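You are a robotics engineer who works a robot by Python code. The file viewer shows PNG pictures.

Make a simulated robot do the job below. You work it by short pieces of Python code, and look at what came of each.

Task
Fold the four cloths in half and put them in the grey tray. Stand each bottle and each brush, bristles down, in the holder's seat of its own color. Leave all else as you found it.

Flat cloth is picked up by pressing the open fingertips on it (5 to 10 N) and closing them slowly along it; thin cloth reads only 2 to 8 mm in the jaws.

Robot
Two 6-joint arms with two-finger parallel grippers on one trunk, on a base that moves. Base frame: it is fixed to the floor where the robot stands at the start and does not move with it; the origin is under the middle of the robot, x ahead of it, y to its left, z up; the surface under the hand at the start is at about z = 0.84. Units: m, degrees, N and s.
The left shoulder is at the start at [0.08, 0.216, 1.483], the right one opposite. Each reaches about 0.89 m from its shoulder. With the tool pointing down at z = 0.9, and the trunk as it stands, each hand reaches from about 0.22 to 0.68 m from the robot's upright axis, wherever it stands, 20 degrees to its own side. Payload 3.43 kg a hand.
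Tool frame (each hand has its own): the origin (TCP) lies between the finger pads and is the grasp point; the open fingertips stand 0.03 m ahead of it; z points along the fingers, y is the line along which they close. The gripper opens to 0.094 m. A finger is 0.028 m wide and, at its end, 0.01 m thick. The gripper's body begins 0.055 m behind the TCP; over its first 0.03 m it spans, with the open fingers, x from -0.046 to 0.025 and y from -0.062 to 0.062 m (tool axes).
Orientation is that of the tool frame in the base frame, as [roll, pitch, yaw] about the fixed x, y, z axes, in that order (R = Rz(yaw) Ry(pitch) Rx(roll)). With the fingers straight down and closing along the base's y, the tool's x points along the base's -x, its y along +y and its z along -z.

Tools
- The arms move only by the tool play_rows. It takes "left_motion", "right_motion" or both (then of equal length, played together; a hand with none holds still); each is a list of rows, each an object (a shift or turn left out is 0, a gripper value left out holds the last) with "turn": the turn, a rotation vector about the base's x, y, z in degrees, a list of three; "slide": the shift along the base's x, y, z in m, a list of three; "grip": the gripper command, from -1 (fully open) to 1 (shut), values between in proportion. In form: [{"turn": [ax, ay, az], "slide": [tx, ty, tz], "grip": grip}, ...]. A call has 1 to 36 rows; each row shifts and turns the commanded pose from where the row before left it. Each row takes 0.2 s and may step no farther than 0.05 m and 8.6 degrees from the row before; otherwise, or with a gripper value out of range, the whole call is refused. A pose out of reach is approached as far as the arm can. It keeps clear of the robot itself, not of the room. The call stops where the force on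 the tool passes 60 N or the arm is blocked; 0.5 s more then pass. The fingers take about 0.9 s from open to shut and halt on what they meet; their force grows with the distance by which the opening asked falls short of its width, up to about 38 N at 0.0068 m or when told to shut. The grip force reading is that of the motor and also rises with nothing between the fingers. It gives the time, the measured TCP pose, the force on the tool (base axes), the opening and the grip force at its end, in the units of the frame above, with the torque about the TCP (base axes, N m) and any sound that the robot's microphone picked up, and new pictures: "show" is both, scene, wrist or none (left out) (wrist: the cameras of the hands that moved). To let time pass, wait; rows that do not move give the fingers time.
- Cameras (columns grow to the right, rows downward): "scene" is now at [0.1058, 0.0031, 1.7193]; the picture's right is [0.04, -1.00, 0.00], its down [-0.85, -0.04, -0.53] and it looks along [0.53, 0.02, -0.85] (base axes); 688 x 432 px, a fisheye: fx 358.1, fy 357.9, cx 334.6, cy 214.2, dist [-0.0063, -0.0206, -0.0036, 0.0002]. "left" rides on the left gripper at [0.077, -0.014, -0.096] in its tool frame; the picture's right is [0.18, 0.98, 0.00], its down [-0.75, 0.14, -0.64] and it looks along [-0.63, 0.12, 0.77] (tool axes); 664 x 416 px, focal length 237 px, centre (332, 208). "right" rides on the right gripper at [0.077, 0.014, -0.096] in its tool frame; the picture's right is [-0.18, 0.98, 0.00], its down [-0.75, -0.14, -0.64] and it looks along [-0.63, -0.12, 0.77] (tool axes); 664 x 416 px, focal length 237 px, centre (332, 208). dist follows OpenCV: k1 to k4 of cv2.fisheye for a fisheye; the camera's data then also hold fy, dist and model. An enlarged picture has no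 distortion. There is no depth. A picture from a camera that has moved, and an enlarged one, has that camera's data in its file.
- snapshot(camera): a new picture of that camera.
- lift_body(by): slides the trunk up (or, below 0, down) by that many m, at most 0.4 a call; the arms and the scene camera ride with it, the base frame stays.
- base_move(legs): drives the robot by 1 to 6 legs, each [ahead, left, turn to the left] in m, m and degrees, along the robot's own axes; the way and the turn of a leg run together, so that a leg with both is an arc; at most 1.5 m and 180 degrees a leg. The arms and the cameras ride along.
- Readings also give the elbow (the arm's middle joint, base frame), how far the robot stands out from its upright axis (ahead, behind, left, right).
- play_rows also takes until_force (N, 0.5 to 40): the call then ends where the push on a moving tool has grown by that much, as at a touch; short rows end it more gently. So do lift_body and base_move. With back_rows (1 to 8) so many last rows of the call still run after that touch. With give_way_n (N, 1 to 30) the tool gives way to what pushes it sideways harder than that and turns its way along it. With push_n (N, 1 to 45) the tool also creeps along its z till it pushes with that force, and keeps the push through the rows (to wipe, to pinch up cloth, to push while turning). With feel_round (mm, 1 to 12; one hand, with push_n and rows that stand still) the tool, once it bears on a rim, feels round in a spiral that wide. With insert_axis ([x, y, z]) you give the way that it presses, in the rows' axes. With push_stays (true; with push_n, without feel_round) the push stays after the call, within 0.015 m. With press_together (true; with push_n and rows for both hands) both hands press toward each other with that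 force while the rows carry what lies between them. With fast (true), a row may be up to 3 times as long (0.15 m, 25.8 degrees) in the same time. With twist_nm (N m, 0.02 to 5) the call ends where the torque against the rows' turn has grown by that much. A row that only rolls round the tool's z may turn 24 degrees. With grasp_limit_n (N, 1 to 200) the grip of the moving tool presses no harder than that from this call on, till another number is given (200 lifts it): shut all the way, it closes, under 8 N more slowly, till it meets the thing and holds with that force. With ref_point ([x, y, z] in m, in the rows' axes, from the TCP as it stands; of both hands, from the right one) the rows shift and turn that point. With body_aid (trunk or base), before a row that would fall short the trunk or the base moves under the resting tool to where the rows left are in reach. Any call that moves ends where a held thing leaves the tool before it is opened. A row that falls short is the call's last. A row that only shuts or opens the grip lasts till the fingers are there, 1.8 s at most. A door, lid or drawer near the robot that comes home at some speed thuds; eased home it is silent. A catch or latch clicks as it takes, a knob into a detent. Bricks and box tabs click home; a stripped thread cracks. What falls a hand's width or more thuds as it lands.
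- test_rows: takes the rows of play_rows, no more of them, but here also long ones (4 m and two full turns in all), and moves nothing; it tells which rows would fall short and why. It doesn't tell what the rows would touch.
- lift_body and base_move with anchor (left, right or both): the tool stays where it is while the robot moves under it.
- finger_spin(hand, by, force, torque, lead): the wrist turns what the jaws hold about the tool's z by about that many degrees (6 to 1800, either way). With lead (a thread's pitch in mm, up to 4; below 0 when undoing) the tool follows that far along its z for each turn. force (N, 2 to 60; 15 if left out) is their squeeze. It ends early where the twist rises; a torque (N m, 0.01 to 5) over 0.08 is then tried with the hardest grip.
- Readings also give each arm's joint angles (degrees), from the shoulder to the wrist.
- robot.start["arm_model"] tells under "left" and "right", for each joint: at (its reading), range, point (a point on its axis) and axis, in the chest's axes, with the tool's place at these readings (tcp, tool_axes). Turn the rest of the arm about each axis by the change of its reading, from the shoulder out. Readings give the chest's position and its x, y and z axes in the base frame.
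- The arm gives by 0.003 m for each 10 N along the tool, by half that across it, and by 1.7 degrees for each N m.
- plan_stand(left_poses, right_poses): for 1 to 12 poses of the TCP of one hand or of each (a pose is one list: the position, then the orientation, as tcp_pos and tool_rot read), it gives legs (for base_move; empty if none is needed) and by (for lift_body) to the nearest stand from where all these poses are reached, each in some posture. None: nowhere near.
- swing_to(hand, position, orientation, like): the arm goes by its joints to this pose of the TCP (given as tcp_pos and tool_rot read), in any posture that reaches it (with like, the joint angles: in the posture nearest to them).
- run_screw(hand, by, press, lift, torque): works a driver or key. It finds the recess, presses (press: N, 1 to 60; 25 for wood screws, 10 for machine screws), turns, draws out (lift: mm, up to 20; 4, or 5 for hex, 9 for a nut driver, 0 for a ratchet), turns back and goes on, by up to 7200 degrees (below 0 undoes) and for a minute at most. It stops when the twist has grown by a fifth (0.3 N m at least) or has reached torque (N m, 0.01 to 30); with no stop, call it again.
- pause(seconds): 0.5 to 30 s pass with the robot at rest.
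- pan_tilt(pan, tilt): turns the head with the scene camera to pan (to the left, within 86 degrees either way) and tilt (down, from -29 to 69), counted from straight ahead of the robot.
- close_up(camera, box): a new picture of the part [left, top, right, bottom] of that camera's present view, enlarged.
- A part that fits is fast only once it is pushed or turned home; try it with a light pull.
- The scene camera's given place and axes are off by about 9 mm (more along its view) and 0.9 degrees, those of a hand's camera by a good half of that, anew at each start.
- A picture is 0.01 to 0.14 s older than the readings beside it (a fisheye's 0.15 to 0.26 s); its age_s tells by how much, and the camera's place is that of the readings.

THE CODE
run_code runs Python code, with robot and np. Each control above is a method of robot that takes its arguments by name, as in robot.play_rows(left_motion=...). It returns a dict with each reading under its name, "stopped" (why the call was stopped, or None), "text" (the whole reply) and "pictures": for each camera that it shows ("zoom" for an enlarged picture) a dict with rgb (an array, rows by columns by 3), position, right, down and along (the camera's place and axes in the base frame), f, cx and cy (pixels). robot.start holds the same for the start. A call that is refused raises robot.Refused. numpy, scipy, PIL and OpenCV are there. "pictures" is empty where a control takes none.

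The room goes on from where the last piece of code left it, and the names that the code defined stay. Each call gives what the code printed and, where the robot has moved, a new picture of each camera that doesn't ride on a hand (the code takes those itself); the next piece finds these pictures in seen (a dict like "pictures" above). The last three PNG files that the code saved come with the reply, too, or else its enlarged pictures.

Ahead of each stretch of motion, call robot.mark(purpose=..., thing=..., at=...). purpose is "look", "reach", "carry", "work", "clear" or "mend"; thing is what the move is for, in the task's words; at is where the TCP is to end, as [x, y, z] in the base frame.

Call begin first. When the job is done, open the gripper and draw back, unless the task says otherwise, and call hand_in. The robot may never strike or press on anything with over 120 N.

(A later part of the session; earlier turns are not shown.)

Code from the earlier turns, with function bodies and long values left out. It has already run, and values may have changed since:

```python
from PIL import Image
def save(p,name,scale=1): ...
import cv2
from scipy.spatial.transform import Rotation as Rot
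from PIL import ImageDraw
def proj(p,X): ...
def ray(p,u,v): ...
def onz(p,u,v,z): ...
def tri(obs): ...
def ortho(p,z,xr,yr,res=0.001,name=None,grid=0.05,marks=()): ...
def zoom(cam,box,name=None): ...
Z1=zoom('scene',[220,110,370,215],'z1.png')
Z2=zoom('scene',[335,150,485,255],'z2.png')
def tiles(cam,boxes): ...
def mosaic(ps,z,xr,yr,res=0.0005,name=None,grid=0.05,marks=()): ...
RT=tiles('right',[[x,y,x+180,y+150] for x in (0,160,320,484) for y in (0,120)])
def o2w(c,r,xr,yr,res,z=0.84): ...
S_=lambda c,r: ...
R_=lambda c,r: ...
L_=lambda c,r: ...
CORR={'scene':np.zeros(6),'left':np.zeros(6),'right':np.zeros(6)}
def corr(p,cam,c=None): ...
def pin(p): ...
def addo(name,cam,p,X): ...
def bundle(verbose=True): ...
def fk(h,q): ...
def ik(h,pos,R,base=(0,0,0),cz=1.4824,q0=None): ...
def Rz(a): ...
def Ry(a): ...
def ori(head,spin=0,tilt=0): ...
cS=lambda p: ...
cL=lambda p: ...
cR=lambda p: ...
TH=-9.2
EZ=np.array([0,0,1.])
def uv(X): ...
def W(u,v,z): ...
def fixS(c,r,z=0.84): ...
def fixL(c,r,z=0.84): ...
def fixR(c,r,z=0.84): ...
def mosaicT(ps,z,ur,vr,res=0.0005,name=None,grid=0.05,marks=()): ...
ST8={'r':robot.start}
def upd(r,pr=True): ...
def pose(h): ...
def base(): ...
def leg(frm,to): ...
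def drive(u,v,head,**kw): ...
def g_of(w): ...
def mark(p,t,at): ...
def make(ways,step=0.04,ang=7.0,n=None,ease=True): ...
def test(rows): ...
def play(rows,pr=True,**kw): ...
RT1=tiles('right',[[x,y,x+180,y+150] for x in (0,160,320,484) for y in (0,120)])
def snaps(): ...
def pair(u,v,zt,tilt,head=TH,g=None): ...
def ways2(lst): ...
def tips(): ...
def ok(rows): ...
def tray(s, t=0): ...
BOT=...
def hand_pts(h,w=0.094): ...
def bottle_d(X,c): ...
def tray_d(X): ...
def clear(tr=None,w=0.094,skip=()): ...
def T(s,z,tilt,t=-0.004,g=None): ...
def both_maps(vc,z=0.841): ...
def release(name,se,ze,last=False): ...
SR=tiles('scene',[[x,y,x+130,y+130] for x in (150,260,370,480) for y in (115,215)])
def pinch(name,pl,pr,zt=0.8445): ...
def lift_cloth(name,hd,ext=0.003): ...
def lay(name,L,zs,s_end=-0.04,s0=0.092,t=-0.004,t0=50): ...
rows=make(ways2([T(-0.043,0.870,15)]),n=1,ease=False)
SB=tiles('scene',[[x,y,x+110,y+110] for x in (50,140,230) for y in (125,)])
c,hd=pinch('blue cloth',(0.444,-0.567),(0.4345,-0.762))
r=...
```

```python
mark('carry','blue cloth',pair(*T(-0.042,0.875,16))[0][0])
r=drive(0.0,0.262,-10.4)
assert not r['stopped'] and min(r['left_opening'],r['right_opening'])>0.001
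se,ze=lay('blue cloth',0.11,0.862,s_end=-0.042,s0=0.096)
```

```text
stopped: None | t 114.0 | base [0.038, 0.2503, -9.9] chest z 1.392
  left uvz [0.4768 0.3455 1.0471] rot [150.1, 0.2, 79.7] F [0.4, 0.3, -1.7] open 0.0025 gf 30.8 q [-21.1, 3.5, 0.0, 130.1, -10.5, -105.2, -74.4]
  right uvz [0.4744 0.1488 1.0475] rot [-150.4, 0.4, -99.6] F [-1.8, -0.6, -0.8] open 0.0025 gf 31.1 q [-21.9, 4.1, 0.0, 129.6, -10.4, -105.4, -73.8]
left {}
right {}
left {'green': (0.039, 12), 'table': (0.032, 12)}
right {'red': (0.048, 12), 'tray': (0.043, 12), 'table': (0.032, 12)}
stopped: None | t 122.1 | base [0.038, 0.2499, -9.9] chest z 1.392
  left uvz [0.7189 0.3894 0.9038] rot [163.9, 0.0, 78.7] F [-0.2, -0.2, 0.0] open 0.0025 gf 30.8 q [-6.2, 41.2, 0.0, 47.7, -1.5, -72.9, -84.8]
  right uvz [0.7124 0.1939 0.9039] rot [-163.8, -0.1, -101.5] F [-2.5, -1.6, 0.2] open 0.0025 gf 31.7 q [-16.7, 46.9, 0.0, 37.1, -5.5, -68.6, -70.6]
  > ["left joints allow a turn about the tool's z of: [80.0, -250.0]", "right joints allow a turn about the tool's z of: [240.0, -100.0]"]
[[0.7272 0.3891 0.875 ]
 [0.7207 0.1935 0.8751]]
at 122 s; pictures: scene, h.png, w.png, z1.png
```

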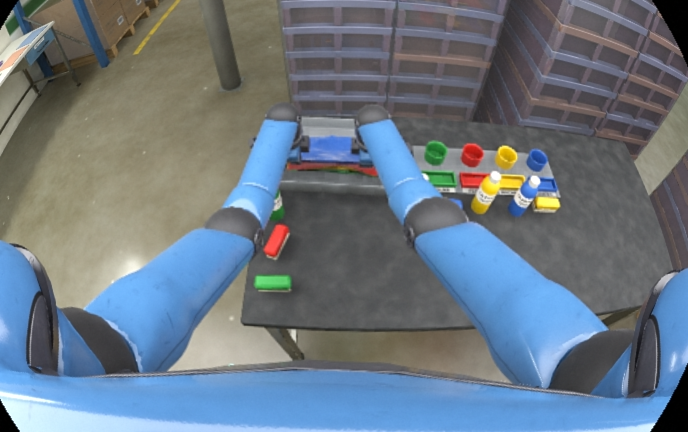

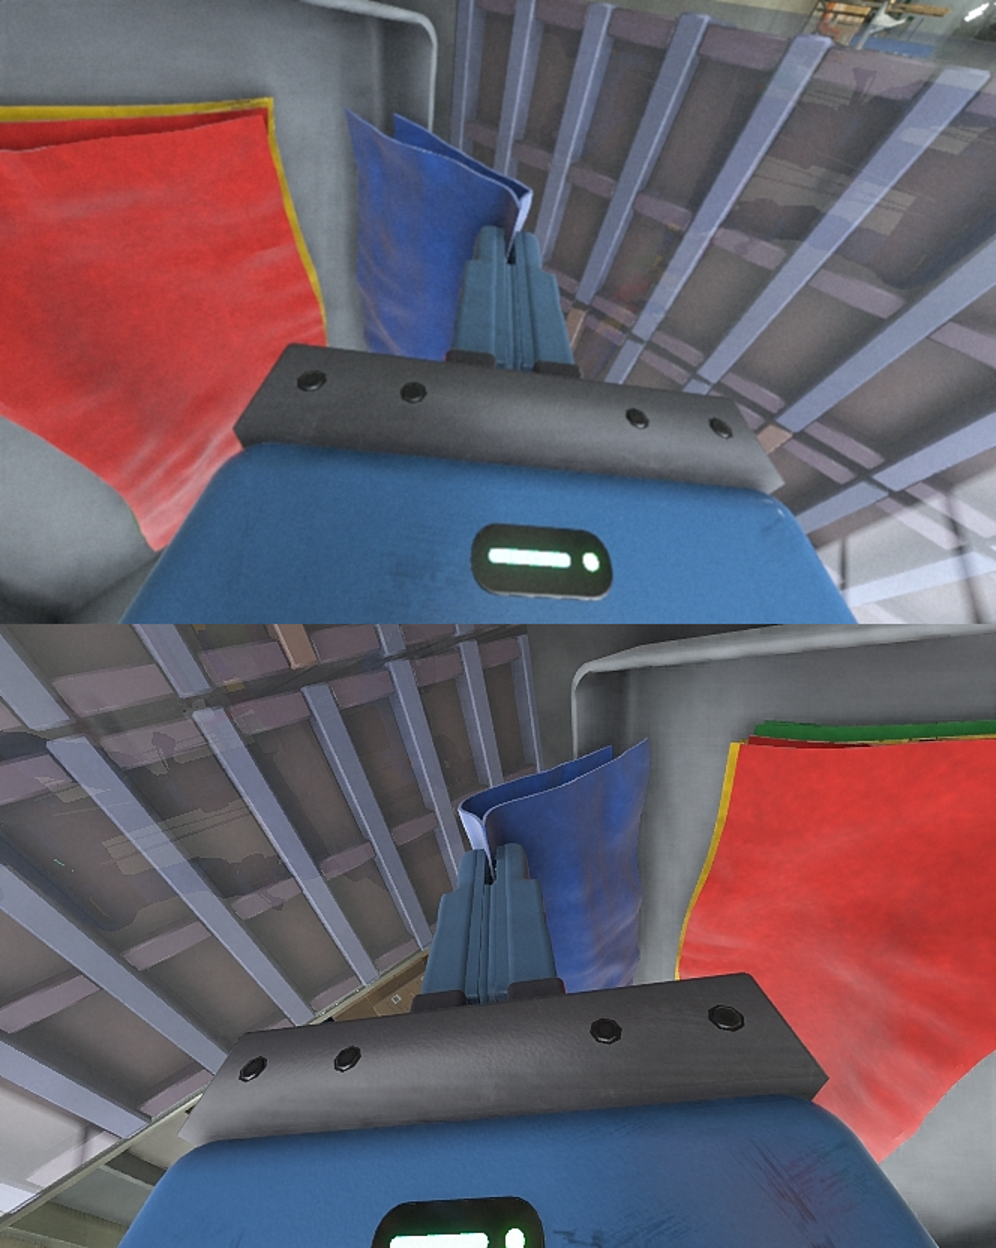

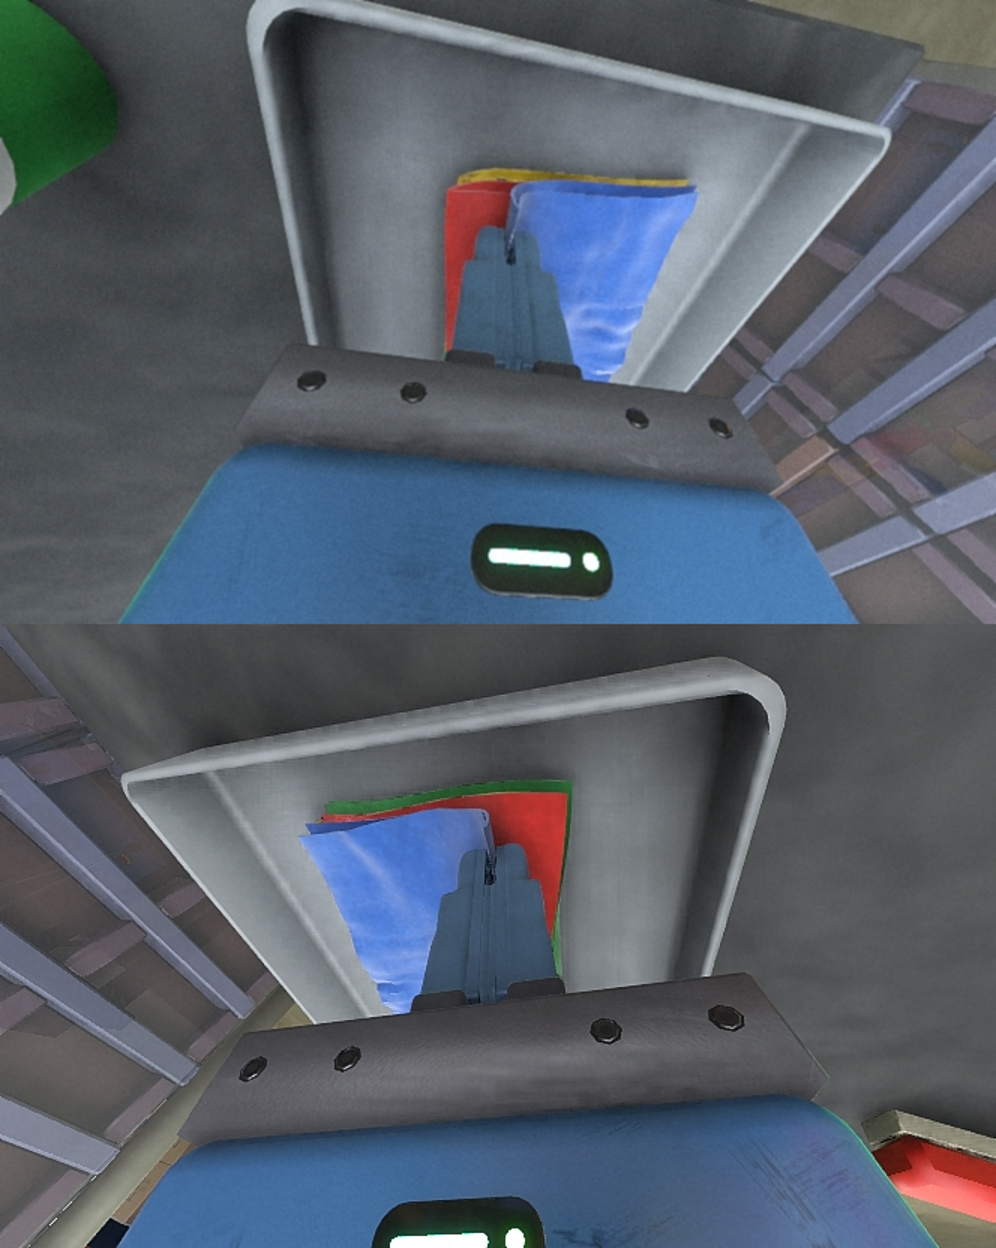

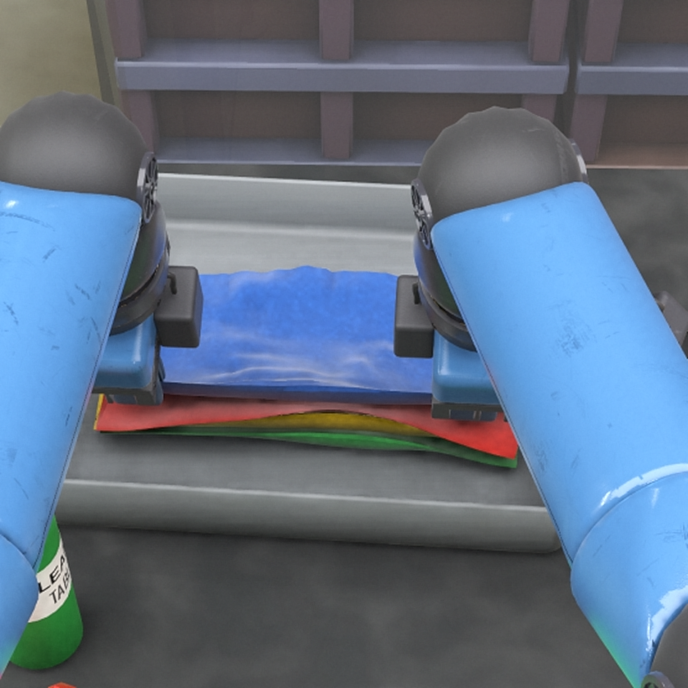

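```python
release('blue cloth',-0.044,0.875,last=True)
a,b=snaps()
```

```text
left {'green': (0.024, 1), 'tray': (0.02, 1), 'table': (0.03, 0)}
right {'red': (0.036, 1), 'tray': (0.02, 1), 'table': (0.029, 0)}
stopped: None | t 124.8 | base [0.038, 0.2499, -9.9] chest z 1.392
  left uvz [0.6879 0.3911 1.002 ] rot [156.4, -0.1, 78.3] F [0.6, 3.5, -2.2] open 0.05 gf 0.3 q [-6.7, 31.3, 0.0, 81.4, -2.2, -89.1, -85.3]
  right uvz [0.6795 0.1953 1.0021] rot [-156.1, 0.2, -101.5] F [-0.4, -3.7, -1.6] open 0.0505 gf 0.1 q [-18.5, 34.4, 0.0, 76.0, -7.8, -87.7, -71.3]
  > ["left joints allow a turn about the tool's z of: [80.0, -250.0]", "right joints allow a turn about the tool's z of: [240.0, -100.0]"]
at 125 s; pictures: scene, z1.png, o1.png, w.png
```

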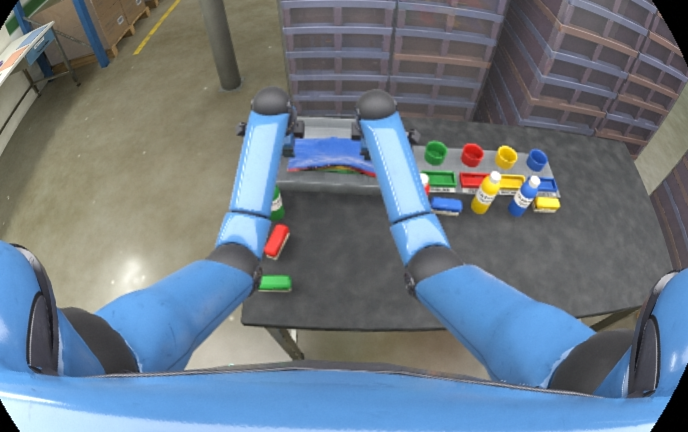

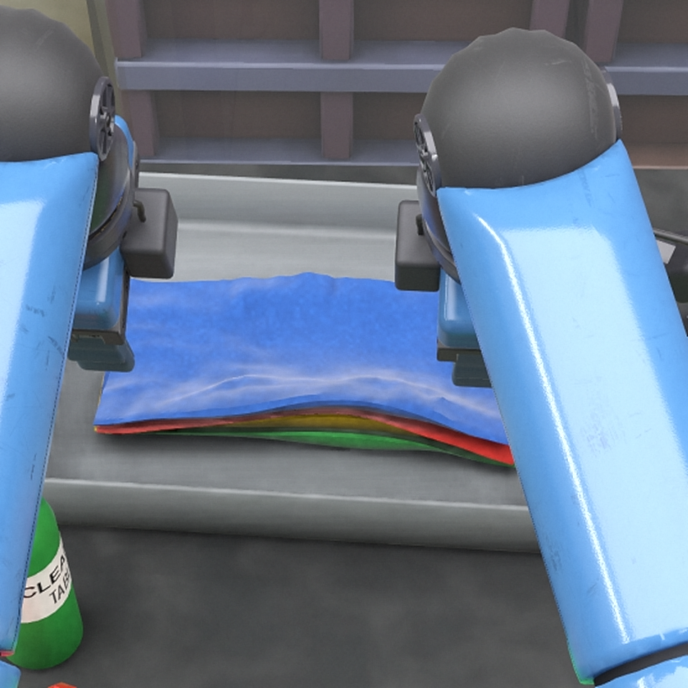

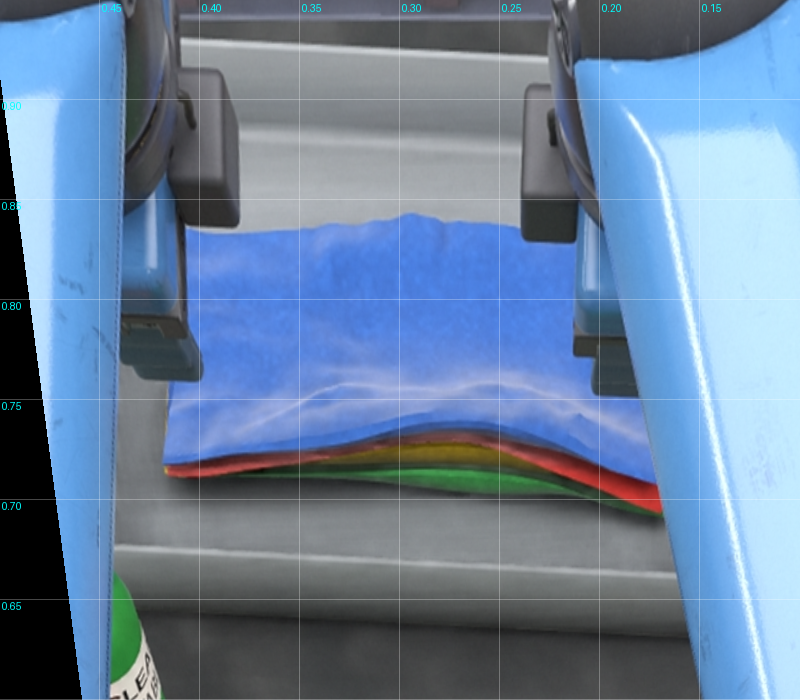

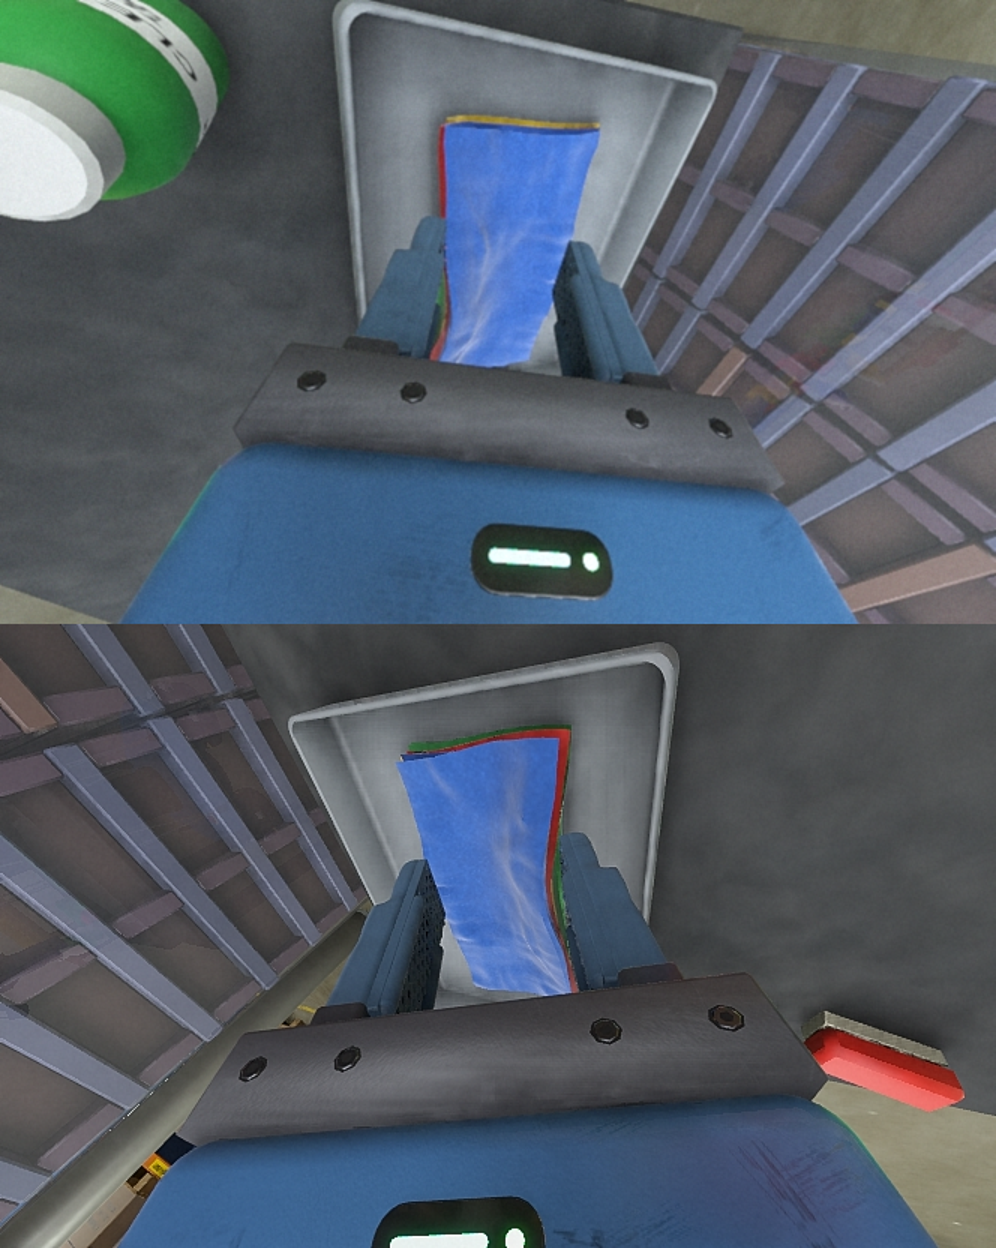

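```python
# side-view (rectified) of a bottle: resample on the vertical plane through its axis facing the camera
def sideview(ps,c,zr=(0.83,0.995),hw=0.04,res=0.00025):
    p=ps[0]; d=np.r_[c-np.array(p['position'])[:2],0]; d/=np.linalg.norm(d); s=np.cross(d,EZ)
    zs=np.arange(zr[1],zr[0],-res); xs=np.arange(-hw,hw,res)
    X=np.r_[c,0]+xs[None,:,None]*s+zs[:,None,None]*EZ
    out=np.zeros(X.shape[:2]+(3,),np.uint8)
    for p in ps:
        q=proj(p,X).astype(np.float32); h,w=p['rgb'].shape[:2]
        m=(q[...,0]>0)&(q[...,0]<w-1)&(q[...,1]>0)&(q[...,1]<h-1)
        out[m]=cv2.remap(p['rgb'],q[...,0],q[...,1],cv2.INTER_LINEAR)[m]
    I=Image.fromarray(out); D=ImageDraw.Draw(I,'RGBA')
    for z in np.arange(0.84,zr[1],0.02): r=(zr[1]-z)/res; D.line([(0,r),(I.width,r)],fill=(255,255,255,80)); D.text((2,r),f'{z:.2f}',fill=(0,255,255))
    for x in(-0.0235,0,0.0235): D.line([((x+hw)/res,0),((x+hw)/res,I.height)],fill=(255,0,255,120))
    return np.array(I)
Image.fromarray(np.hstack([sideview([cS(SB[0])],BOT['red']),sideview([cS(SB[1])],BOT['blue']),sideview([cR(p) for p in RT],BOT['red']),sideview([cS(Z1)],BOT['green']),sideview([cS(Z2)],BOT['yellow'])])).save('a.png')
# rim-height maps of the holder
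for z,n in((0.885,'b.png'),):
    ims=[]
    for ps in ([cR(p) for p in RT1],[cR(p) for p in RT],[cS(p) for p in SR]):
        mosaicT(ps,z,(0.735,0.835),(-0.41,0.06),0.0003,n,grid=0.02); ims.append(np.array(Image.open(n)))
    Image.fromarray(np.vstack(ims)).save(n)
for z,n in((0.859,'c.png'),):
    ims=[]
    for ps in ([cR(p) for p in RT1],[cR(p) for p in RT],[cS(p) for p in SR]):
        mosaicT(ps,z,(0.65,0.74),(-0.41,0.06),0.0003,n,grid=0.02); ims.append(np.array(Image.open(n)))
    Image.fromarray(np.vstack(ims)).save(n)
# gripper rail extent from the hand camera
pl_,Rl_=pose('left'); q=cL(a)
for px in [(235,430),(290,343),(738,398),(783,488)]:
    d=Rl_.T@ray(q,px[0]/1.5,px[1]/1.5); o=Rl_.T@(q['position']-pl_); print((o+d*(0.025-o[0])/d[0]).round(4))
```

```text
[ 0.025  -0.0472 -0.0713]
[ 0.025  -0.0472 -0.0534]
[ 0.025   0.0442 -0.0537]
[ 0.025   0.0418 -0.0728]
at 125 s; pictures: a.png, b.png, c.png
```

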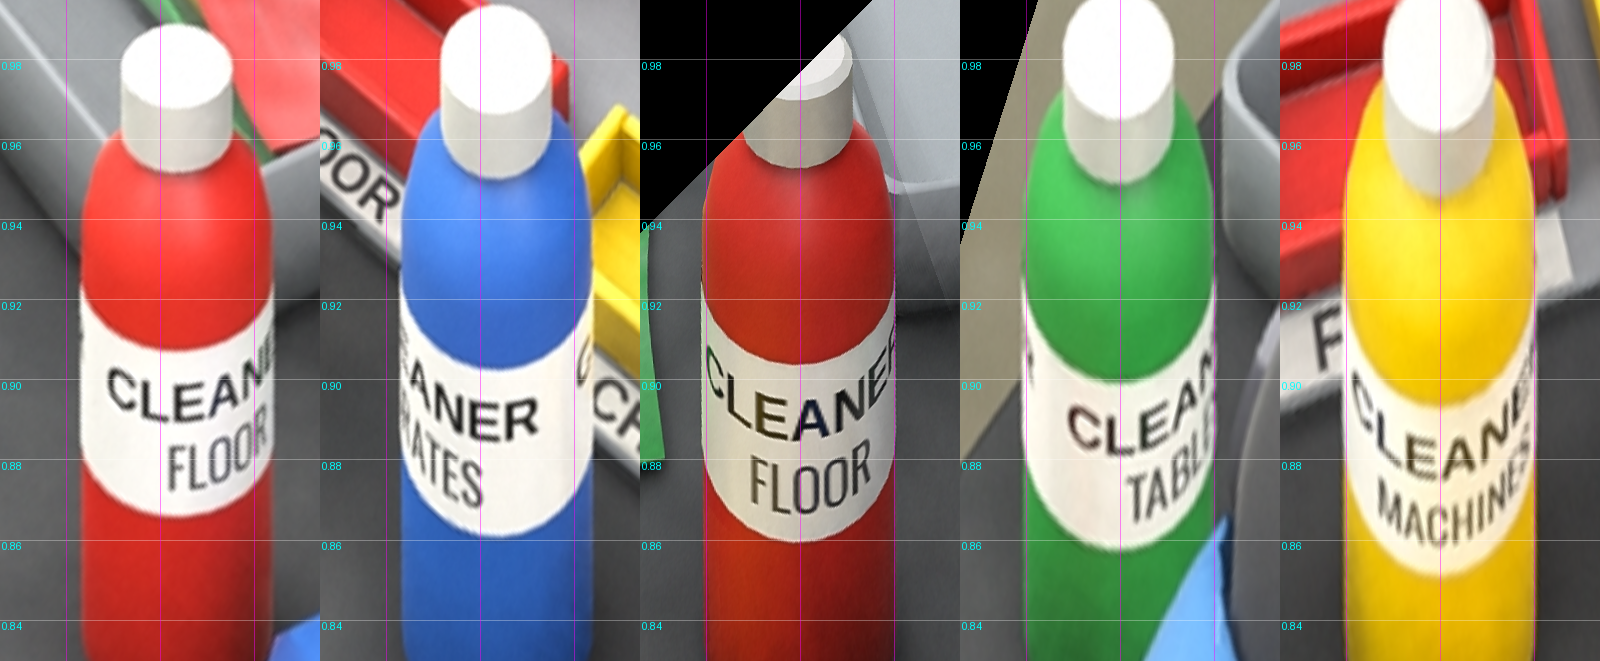

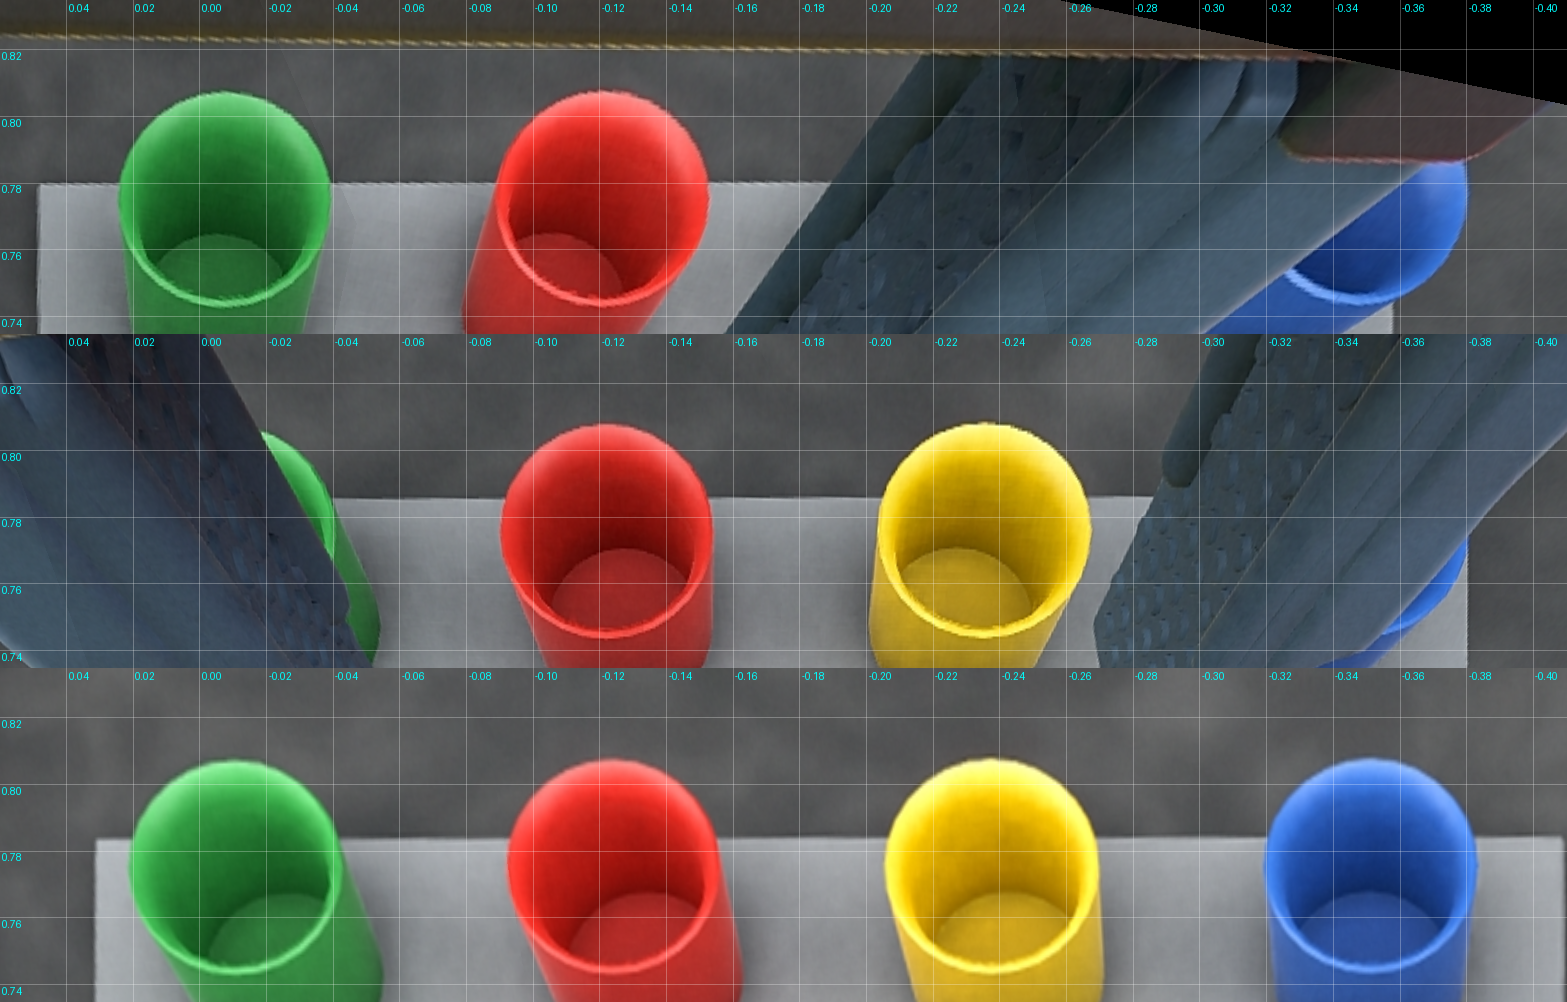

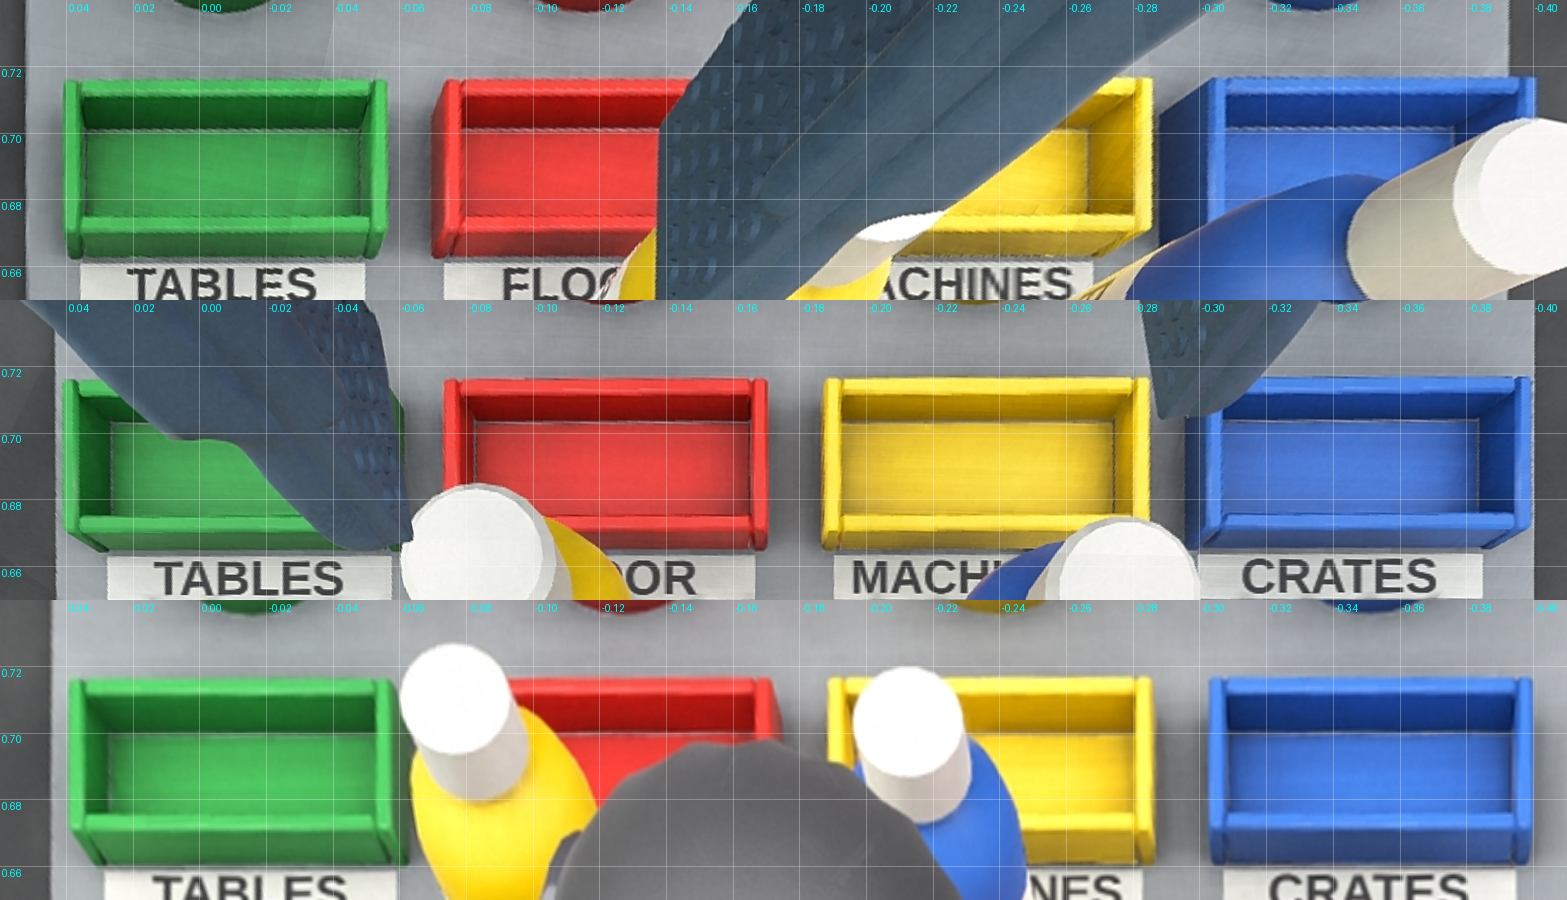

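```python
VS={'green':-0.0078,'red':-0.1218,'yellow':-0.2355,'blue':-0.3495}
UC=0.7755; US=0.6935
def hand_pts(h,w=0.094):
    P=[]
    def box(x,y,z,n=(4,5,3)):
        for a in np.linspace(*x,n[0]):
            for b in np.linspace(*y,n[1]):
                for c in np.linspace(*z,n[2]): P.append((a,b,c,0))
    box((-0.046,0.025),(-0.048,0.048),(-0.085,-0.054),(8,9,3))
    e=max(0.048,w/2+0.016); box((-0.025,0.025),(-e,e),(-0.075,-0.05),(4,2,2))
    box((-0.05,0.03),(-0.05,0.05),(-0.12,-0.085),(5,7,3))
    box((-0.068,-0.03),(-0.025,0.025),(-0.17,-0.11))
    for s in(-1,1):
        box((-0.014,0.014),(s*w/2,s*(w/2+0.010)),(0.015,0.03),(3,2,2)); box((-0.014,0.014),(s*w/2,s*(w/2+0.018)),(-0.055,0.015),(3,2,6))
    sy=-0.014 if h=='left' else 0.014
    P+= [(0.077,sy,-0.096,0.024),(0.055,sy,-0.12,0.015),(0,0,-0.14,0.04),(0,0,-0.17,0.045),(0,0,-0.205,0.055)]
    return np.array(P)
def bottle_d(X,c):
    r=np.linalg.norm(X[:,:2]-c,axis=1); z=X[:,2]
    d1=np.hypot(np.maximum(r-0.024,0),np.maximum(z-0.953,0)); d2=np.hypot(np.maximum(r-0.0145,0),np.maximum(z-0.984,0))
    return np.minimum(d1,d2)
TB=35; ZB=0.935
gb=uv(np.r_[BOT['green'],0]); rb=uv(np.r_[BOT['red'],0])
rows=make({'left':[(W(0.625,0.41,1.05),ori(TH,-48,29),g_of(0.07)),(W(gb[0]-0.035,gb[1],1.03),ori(TH,-8,34),-1),(W(gb[0]-0.045,gb[1],0.985),ori(TH,0,TB),-1)],
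           'right':[(W(0.63,0.135,1.05),ori(TH,48,29),g_of(0.07)),(W(rb[0]-0.035,rb[1]+0.004,1.03),ori(TH,8,34),-1),(W(rb[0]-0.045,rb[1],0.985),ori(TH,0,TB),-1)]},step=0.04,ang=7.5)
clear(w=0.08); print(len(rows['left_motion']))
if ok(rows):
    mark('reach','green bottle and red bottle',W(gb[0],gb[1],ZB))
    r=play(rows)
    a,b=snaps()
    Image.fromarray(np.hstack([sideview([cL(a)],BOT['green']),sideview([cR(b)],BOT['red'])])).save('a.png')
    z=zoom('scene',[270,105,400,205],'z1.png')
```

```text
left {'green': (0.025, 15)}
right {'red': (0.025, 15)}
15
stopped: None | t 128.4 | base [0.038, 0.2499, -9.9] chest z 1.392
  left uvz [0.5328 0.4336 0.985 ] rot [179.8, 34.8, 170.7] F [-0.7, 2.8, -1.0] open 0.094 gf 0.1 q [-4.4, 0.4, 0.0, 119.0, -3.1, -84.7, 4.6]
  right uvz [0.5504 0.0735 0.9846] rot [-179.7, 34.9, 170.9] F [0.3, -4.1, -1.9] open 0.094 gf 0.1 q [-7.6, 4.1, 0.0, 114.5, -4.0, -83.9, 5.8]
  > ["left joints allow a turn about the tool's z of: [170.0, -160.0]", "right joints allow a turn about the tool's z of: [160.0, -170.0]"]
at 128 s; pictures: scene, w.png, a.png, z1.png
```

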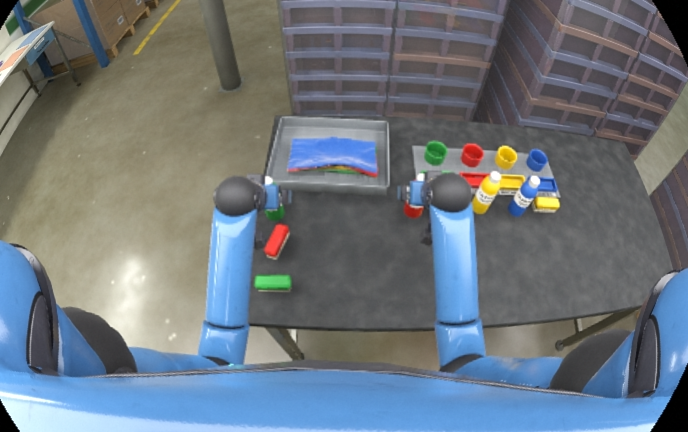

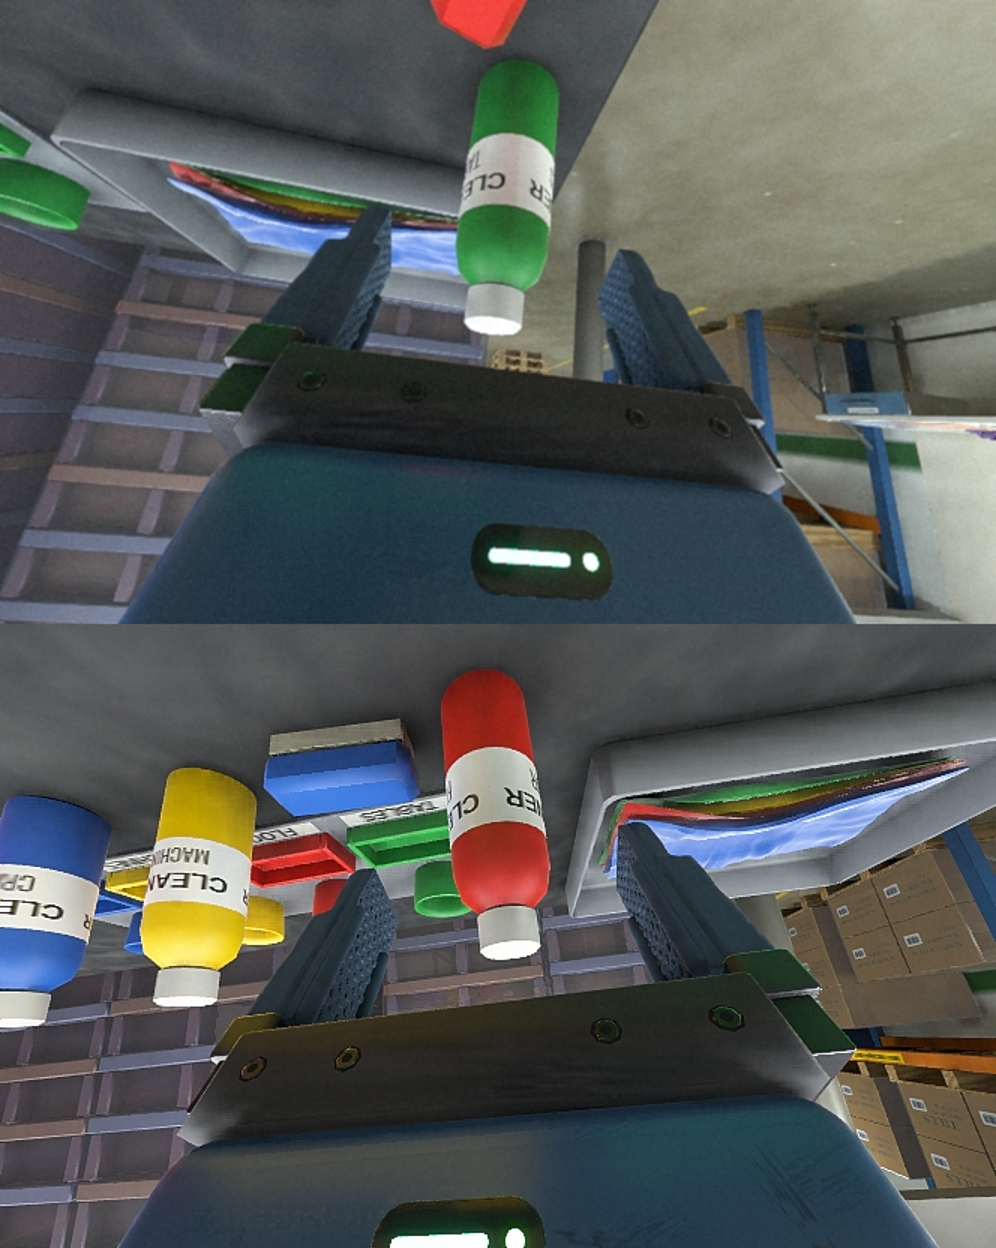

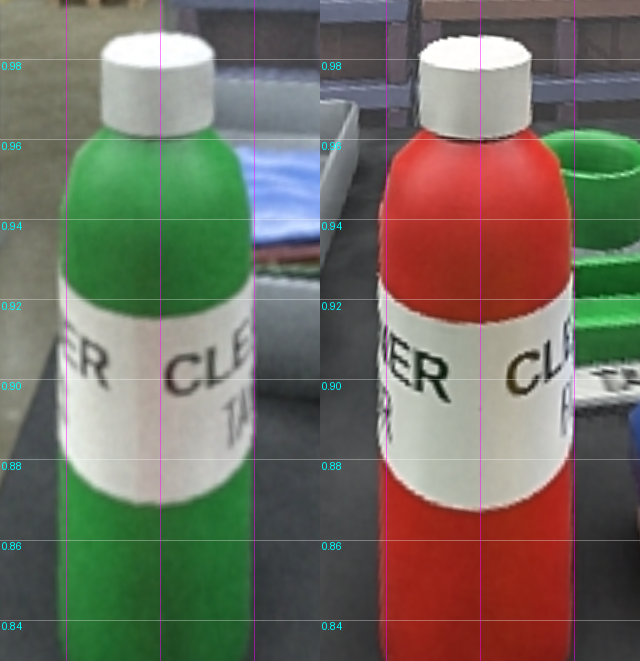

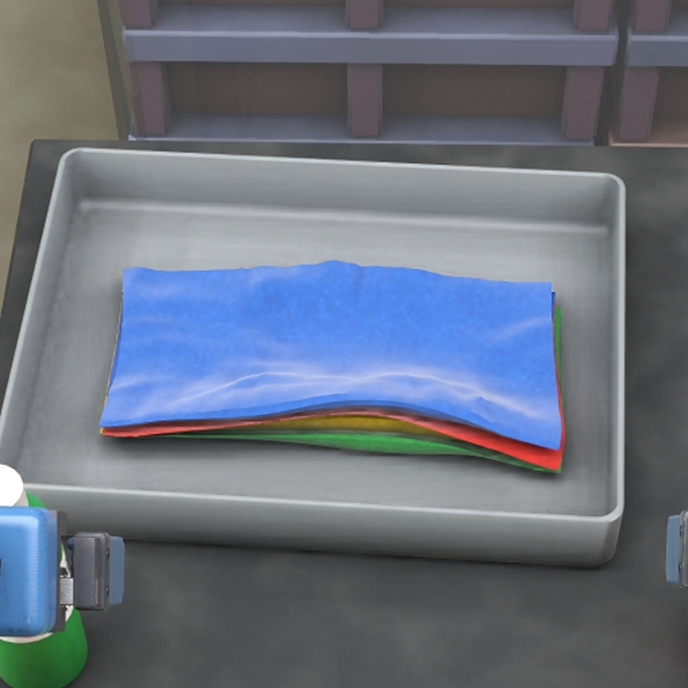

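```python
gb[1]+=0.0008; rb[1]+=0.001
rows=make({'left':[(W(gb[0],gb[1],ZB),ori(TH,0,TB),g_of(0.072))],'right':[(W(rb[0],rb[1],ZB),ori(TH,0,TB),g_of(0.072))]},step=0.022); clear(w=0.072)
r=play(rows,pr=False); assert not r['stopped']
r=play({'left_motion':[{'grip':1.0}],'right_motion':[{'grip':1.0}]},grasp_limit_n=16)
a,b=snaps()
Image.fromarray(np.hstack([sideview([cL(a)],pose('left')[0][:2]),sideview([cR(b)],pose('right')[0][:2])])).save('a.png')
```

```text
left {'green': (0.006, 6), 'tray': (0.049, 6)}
right {'red': (0.006, 6), 'tray': (0.036, 6)}
stopped: None | t 133.3 | base [0.038, 0.2499, -9.9] chest z 1.392
  left uvz [0.5781 0.4338 0.935 ] rot [179.8, 34.9, 170.6] F [0.2, 2.2, 0.3] open 0.0488 gf 15.0 q [-3.7, 4.8, 0.0, 104.4, -2.8, -74.3, 4.4]
  right uvz [0.5944 0.0746 0.9352] rot [179.7, 34.7, 170.5] F [0.5, -4.5, -2.7] open 0.0478 gf 14.4 q [-6.8, 8.6, 0.0, 99.7, -3.4, -73.8, 6.0]
  > ["left joints allow a turn about the tool's z of: [170.0, -160.0]", "right joints allow a turn about the tool's z of: [160.0, -170.0]"]
at 133 s; pictures: scene, w.png, a.png
```

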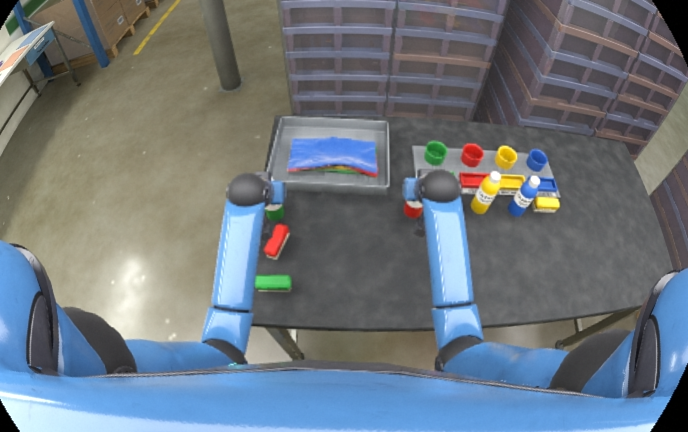

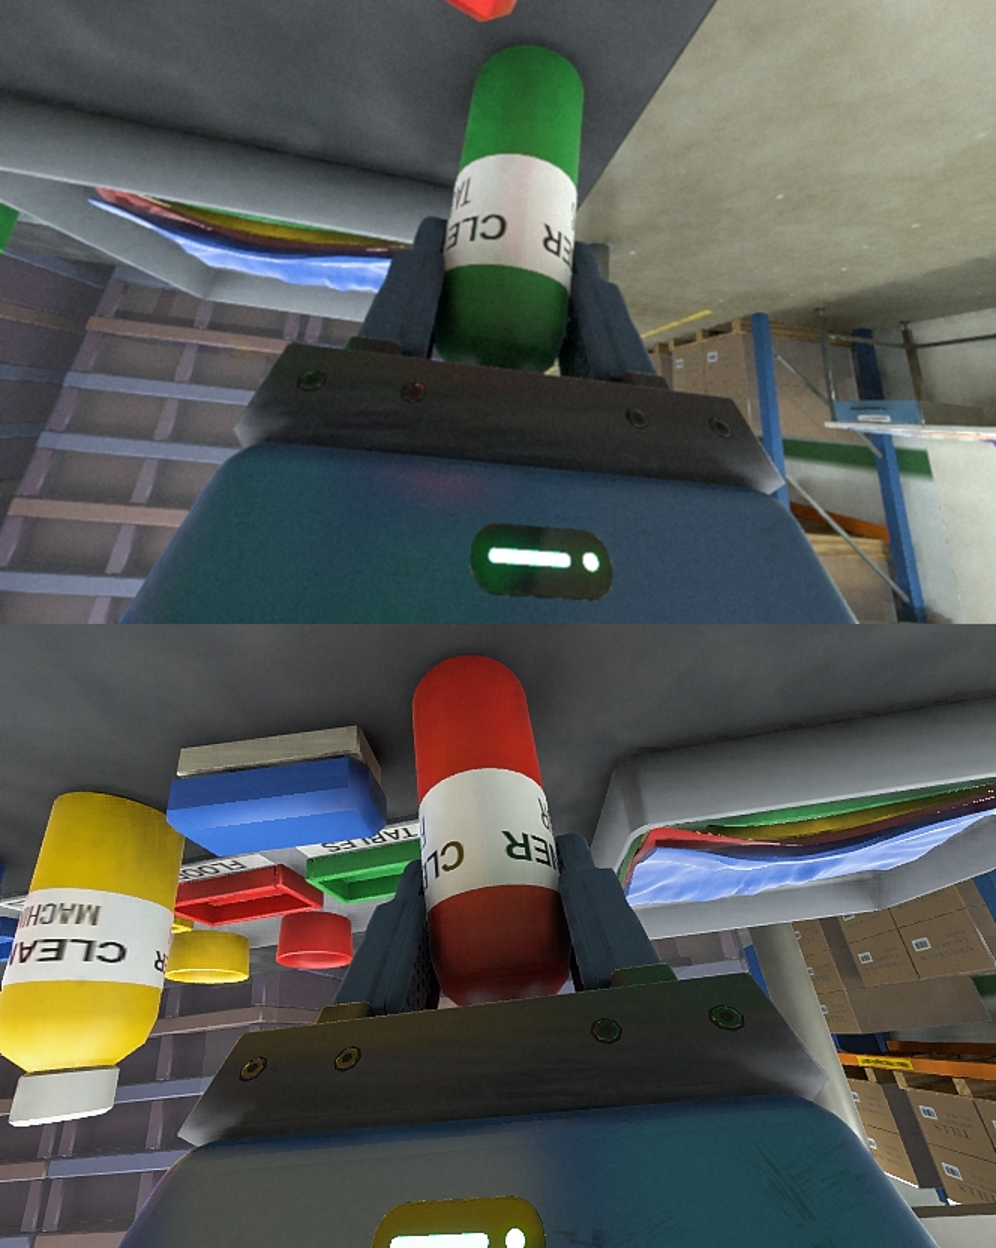

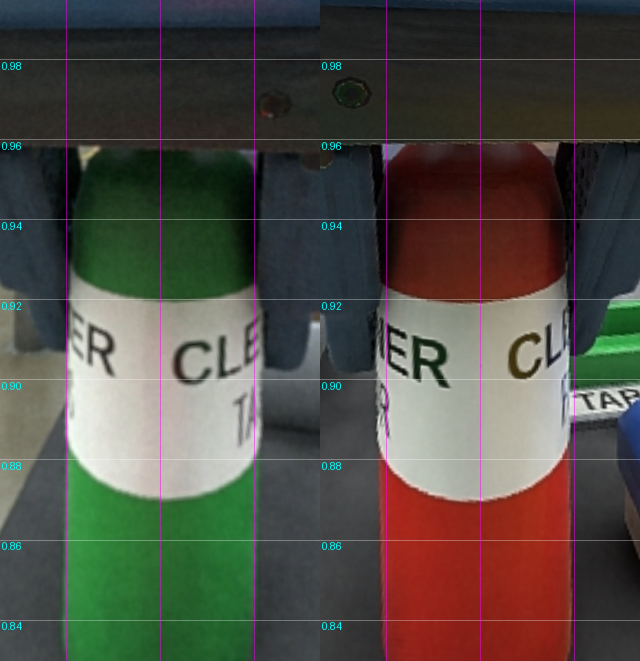

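```python
CORR['right'][3]-=0.0013; CORR['left'][3]+=0.0007
VS={'green':-0.009,'red':-0.123,'yellow':-0.2368,'blue':-0.3506}
def inhand(h,c,z0=0.84):
    p,R=pose(h); return R.T@(np.r_[c,z0]-p),R.T@EZ
HELD={h:inhand(h,pose(h)[0][:2]) for h in('left','right')}
def bottle_pose(h,u,v,zb,head):
    # tool pose with the held bottle upright, its bottom centre at (u,v,zb)
    o,ax=HELD[h]; R=ori(head,0,TB); a=R@ax
    R=Rot.from_rotvec(np.cross(a,EZ)).as_matrix()@R
    return W(u,v,zb)-R@o,R
del BOT['green'],BOT['red']
rows=make({'left':[bottle_pose('left',gb[0],gb[1],0.88,TH),bottle_pose('left',gb[0]-0.03,gb[1]-0.005,0.92,TH),bottle_pose('left',0.505,0.42,0.925,TH),bottle_pose('left',0.49,0.415,0.925,TH)],
           'right':[bottle_pose('right',rb[0],rb[1],0.885,TH),bottle_pose('right',0.66,0.025,0.925,TH-10),bottle_pose('right',0.76,-0.105,0.92,TH-20),bottle_pose('right',UC,VS['red'],0.9,TH-20)]},step=0.036)
clear(w=0.05)
if ok(rows):
    mark('carry','red bottle',bottle_pose('right',UC,VS['red'],0.845,TH-20)[0])
    r=play(rows)
    a,b=snaps()
    def circ(p,c,z,rad,D,sc,col):
        t=np.linspace(0,2*np.pi,60); q=proj(p,np.stack([c[0]+rad*np.cos(t),c[1]+rad*np.sin(t),np.full(60,z)],1))*sc+(sc-1)/2
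        D.line([tuple(x) for x in q],fill=col,width=1)
    def over(p,items,name,sc=2):
        I=Image.fromarray(p['rgb']).resize((p['rgb'].shape[1]*sc,p['rgb'].shape[0]*sc),Image.LANCZOS); D=ImageDraw.Draw(I)
        for c,z,rad,col in items: circ(p,c,z,rad,D,sc,col)
        I.save(name)
    def bottom(h):
        p,R=pose(h); return p+R@HELD[h][0]
    def cupview(h,col):
        z=zoom(h,[220,0,440,138]); bt=bottom(h)
        over(corr(z,h),[(W(UC,VS[col],0),0.885,0.0317,'cyan'),(bt,bt[2]+0.003,0.024,'white')],'a.png')
    cupview('right','red')
```

```text
left {}
right {'tray': (0.042, 0)}
stopped: None | t 136.6 | base [0.038, 0.25, -9.9] chest z 1.392
  left uvz [0.4903 0.415  1.0201] rot [179.8, 34.9, 170.6] F [2.4, 3.3, -1.4] open 0.048 gf 14.4 q [-8.7, -3.2, 0.0, 129.9, -5.6, -92.2, 7.6]
  right uvz [ 0.776  -0.1232  0.995 ] rot [179.8, 34.6, 151.0] F [1.4, -1.7, -3.4] open 0.0478 gf 14.1 q [10.3, 44.8, 0.0, 52.5, -5.2, -63.1, 9.5]
  > ["left joints allow a turn about the tool's z of: [180.0, -160.0]", "right joints allow a turn about the tool's z of: [160.0, -180.0]"]
at 137 s; pictures: scene, w.png, a.png
```

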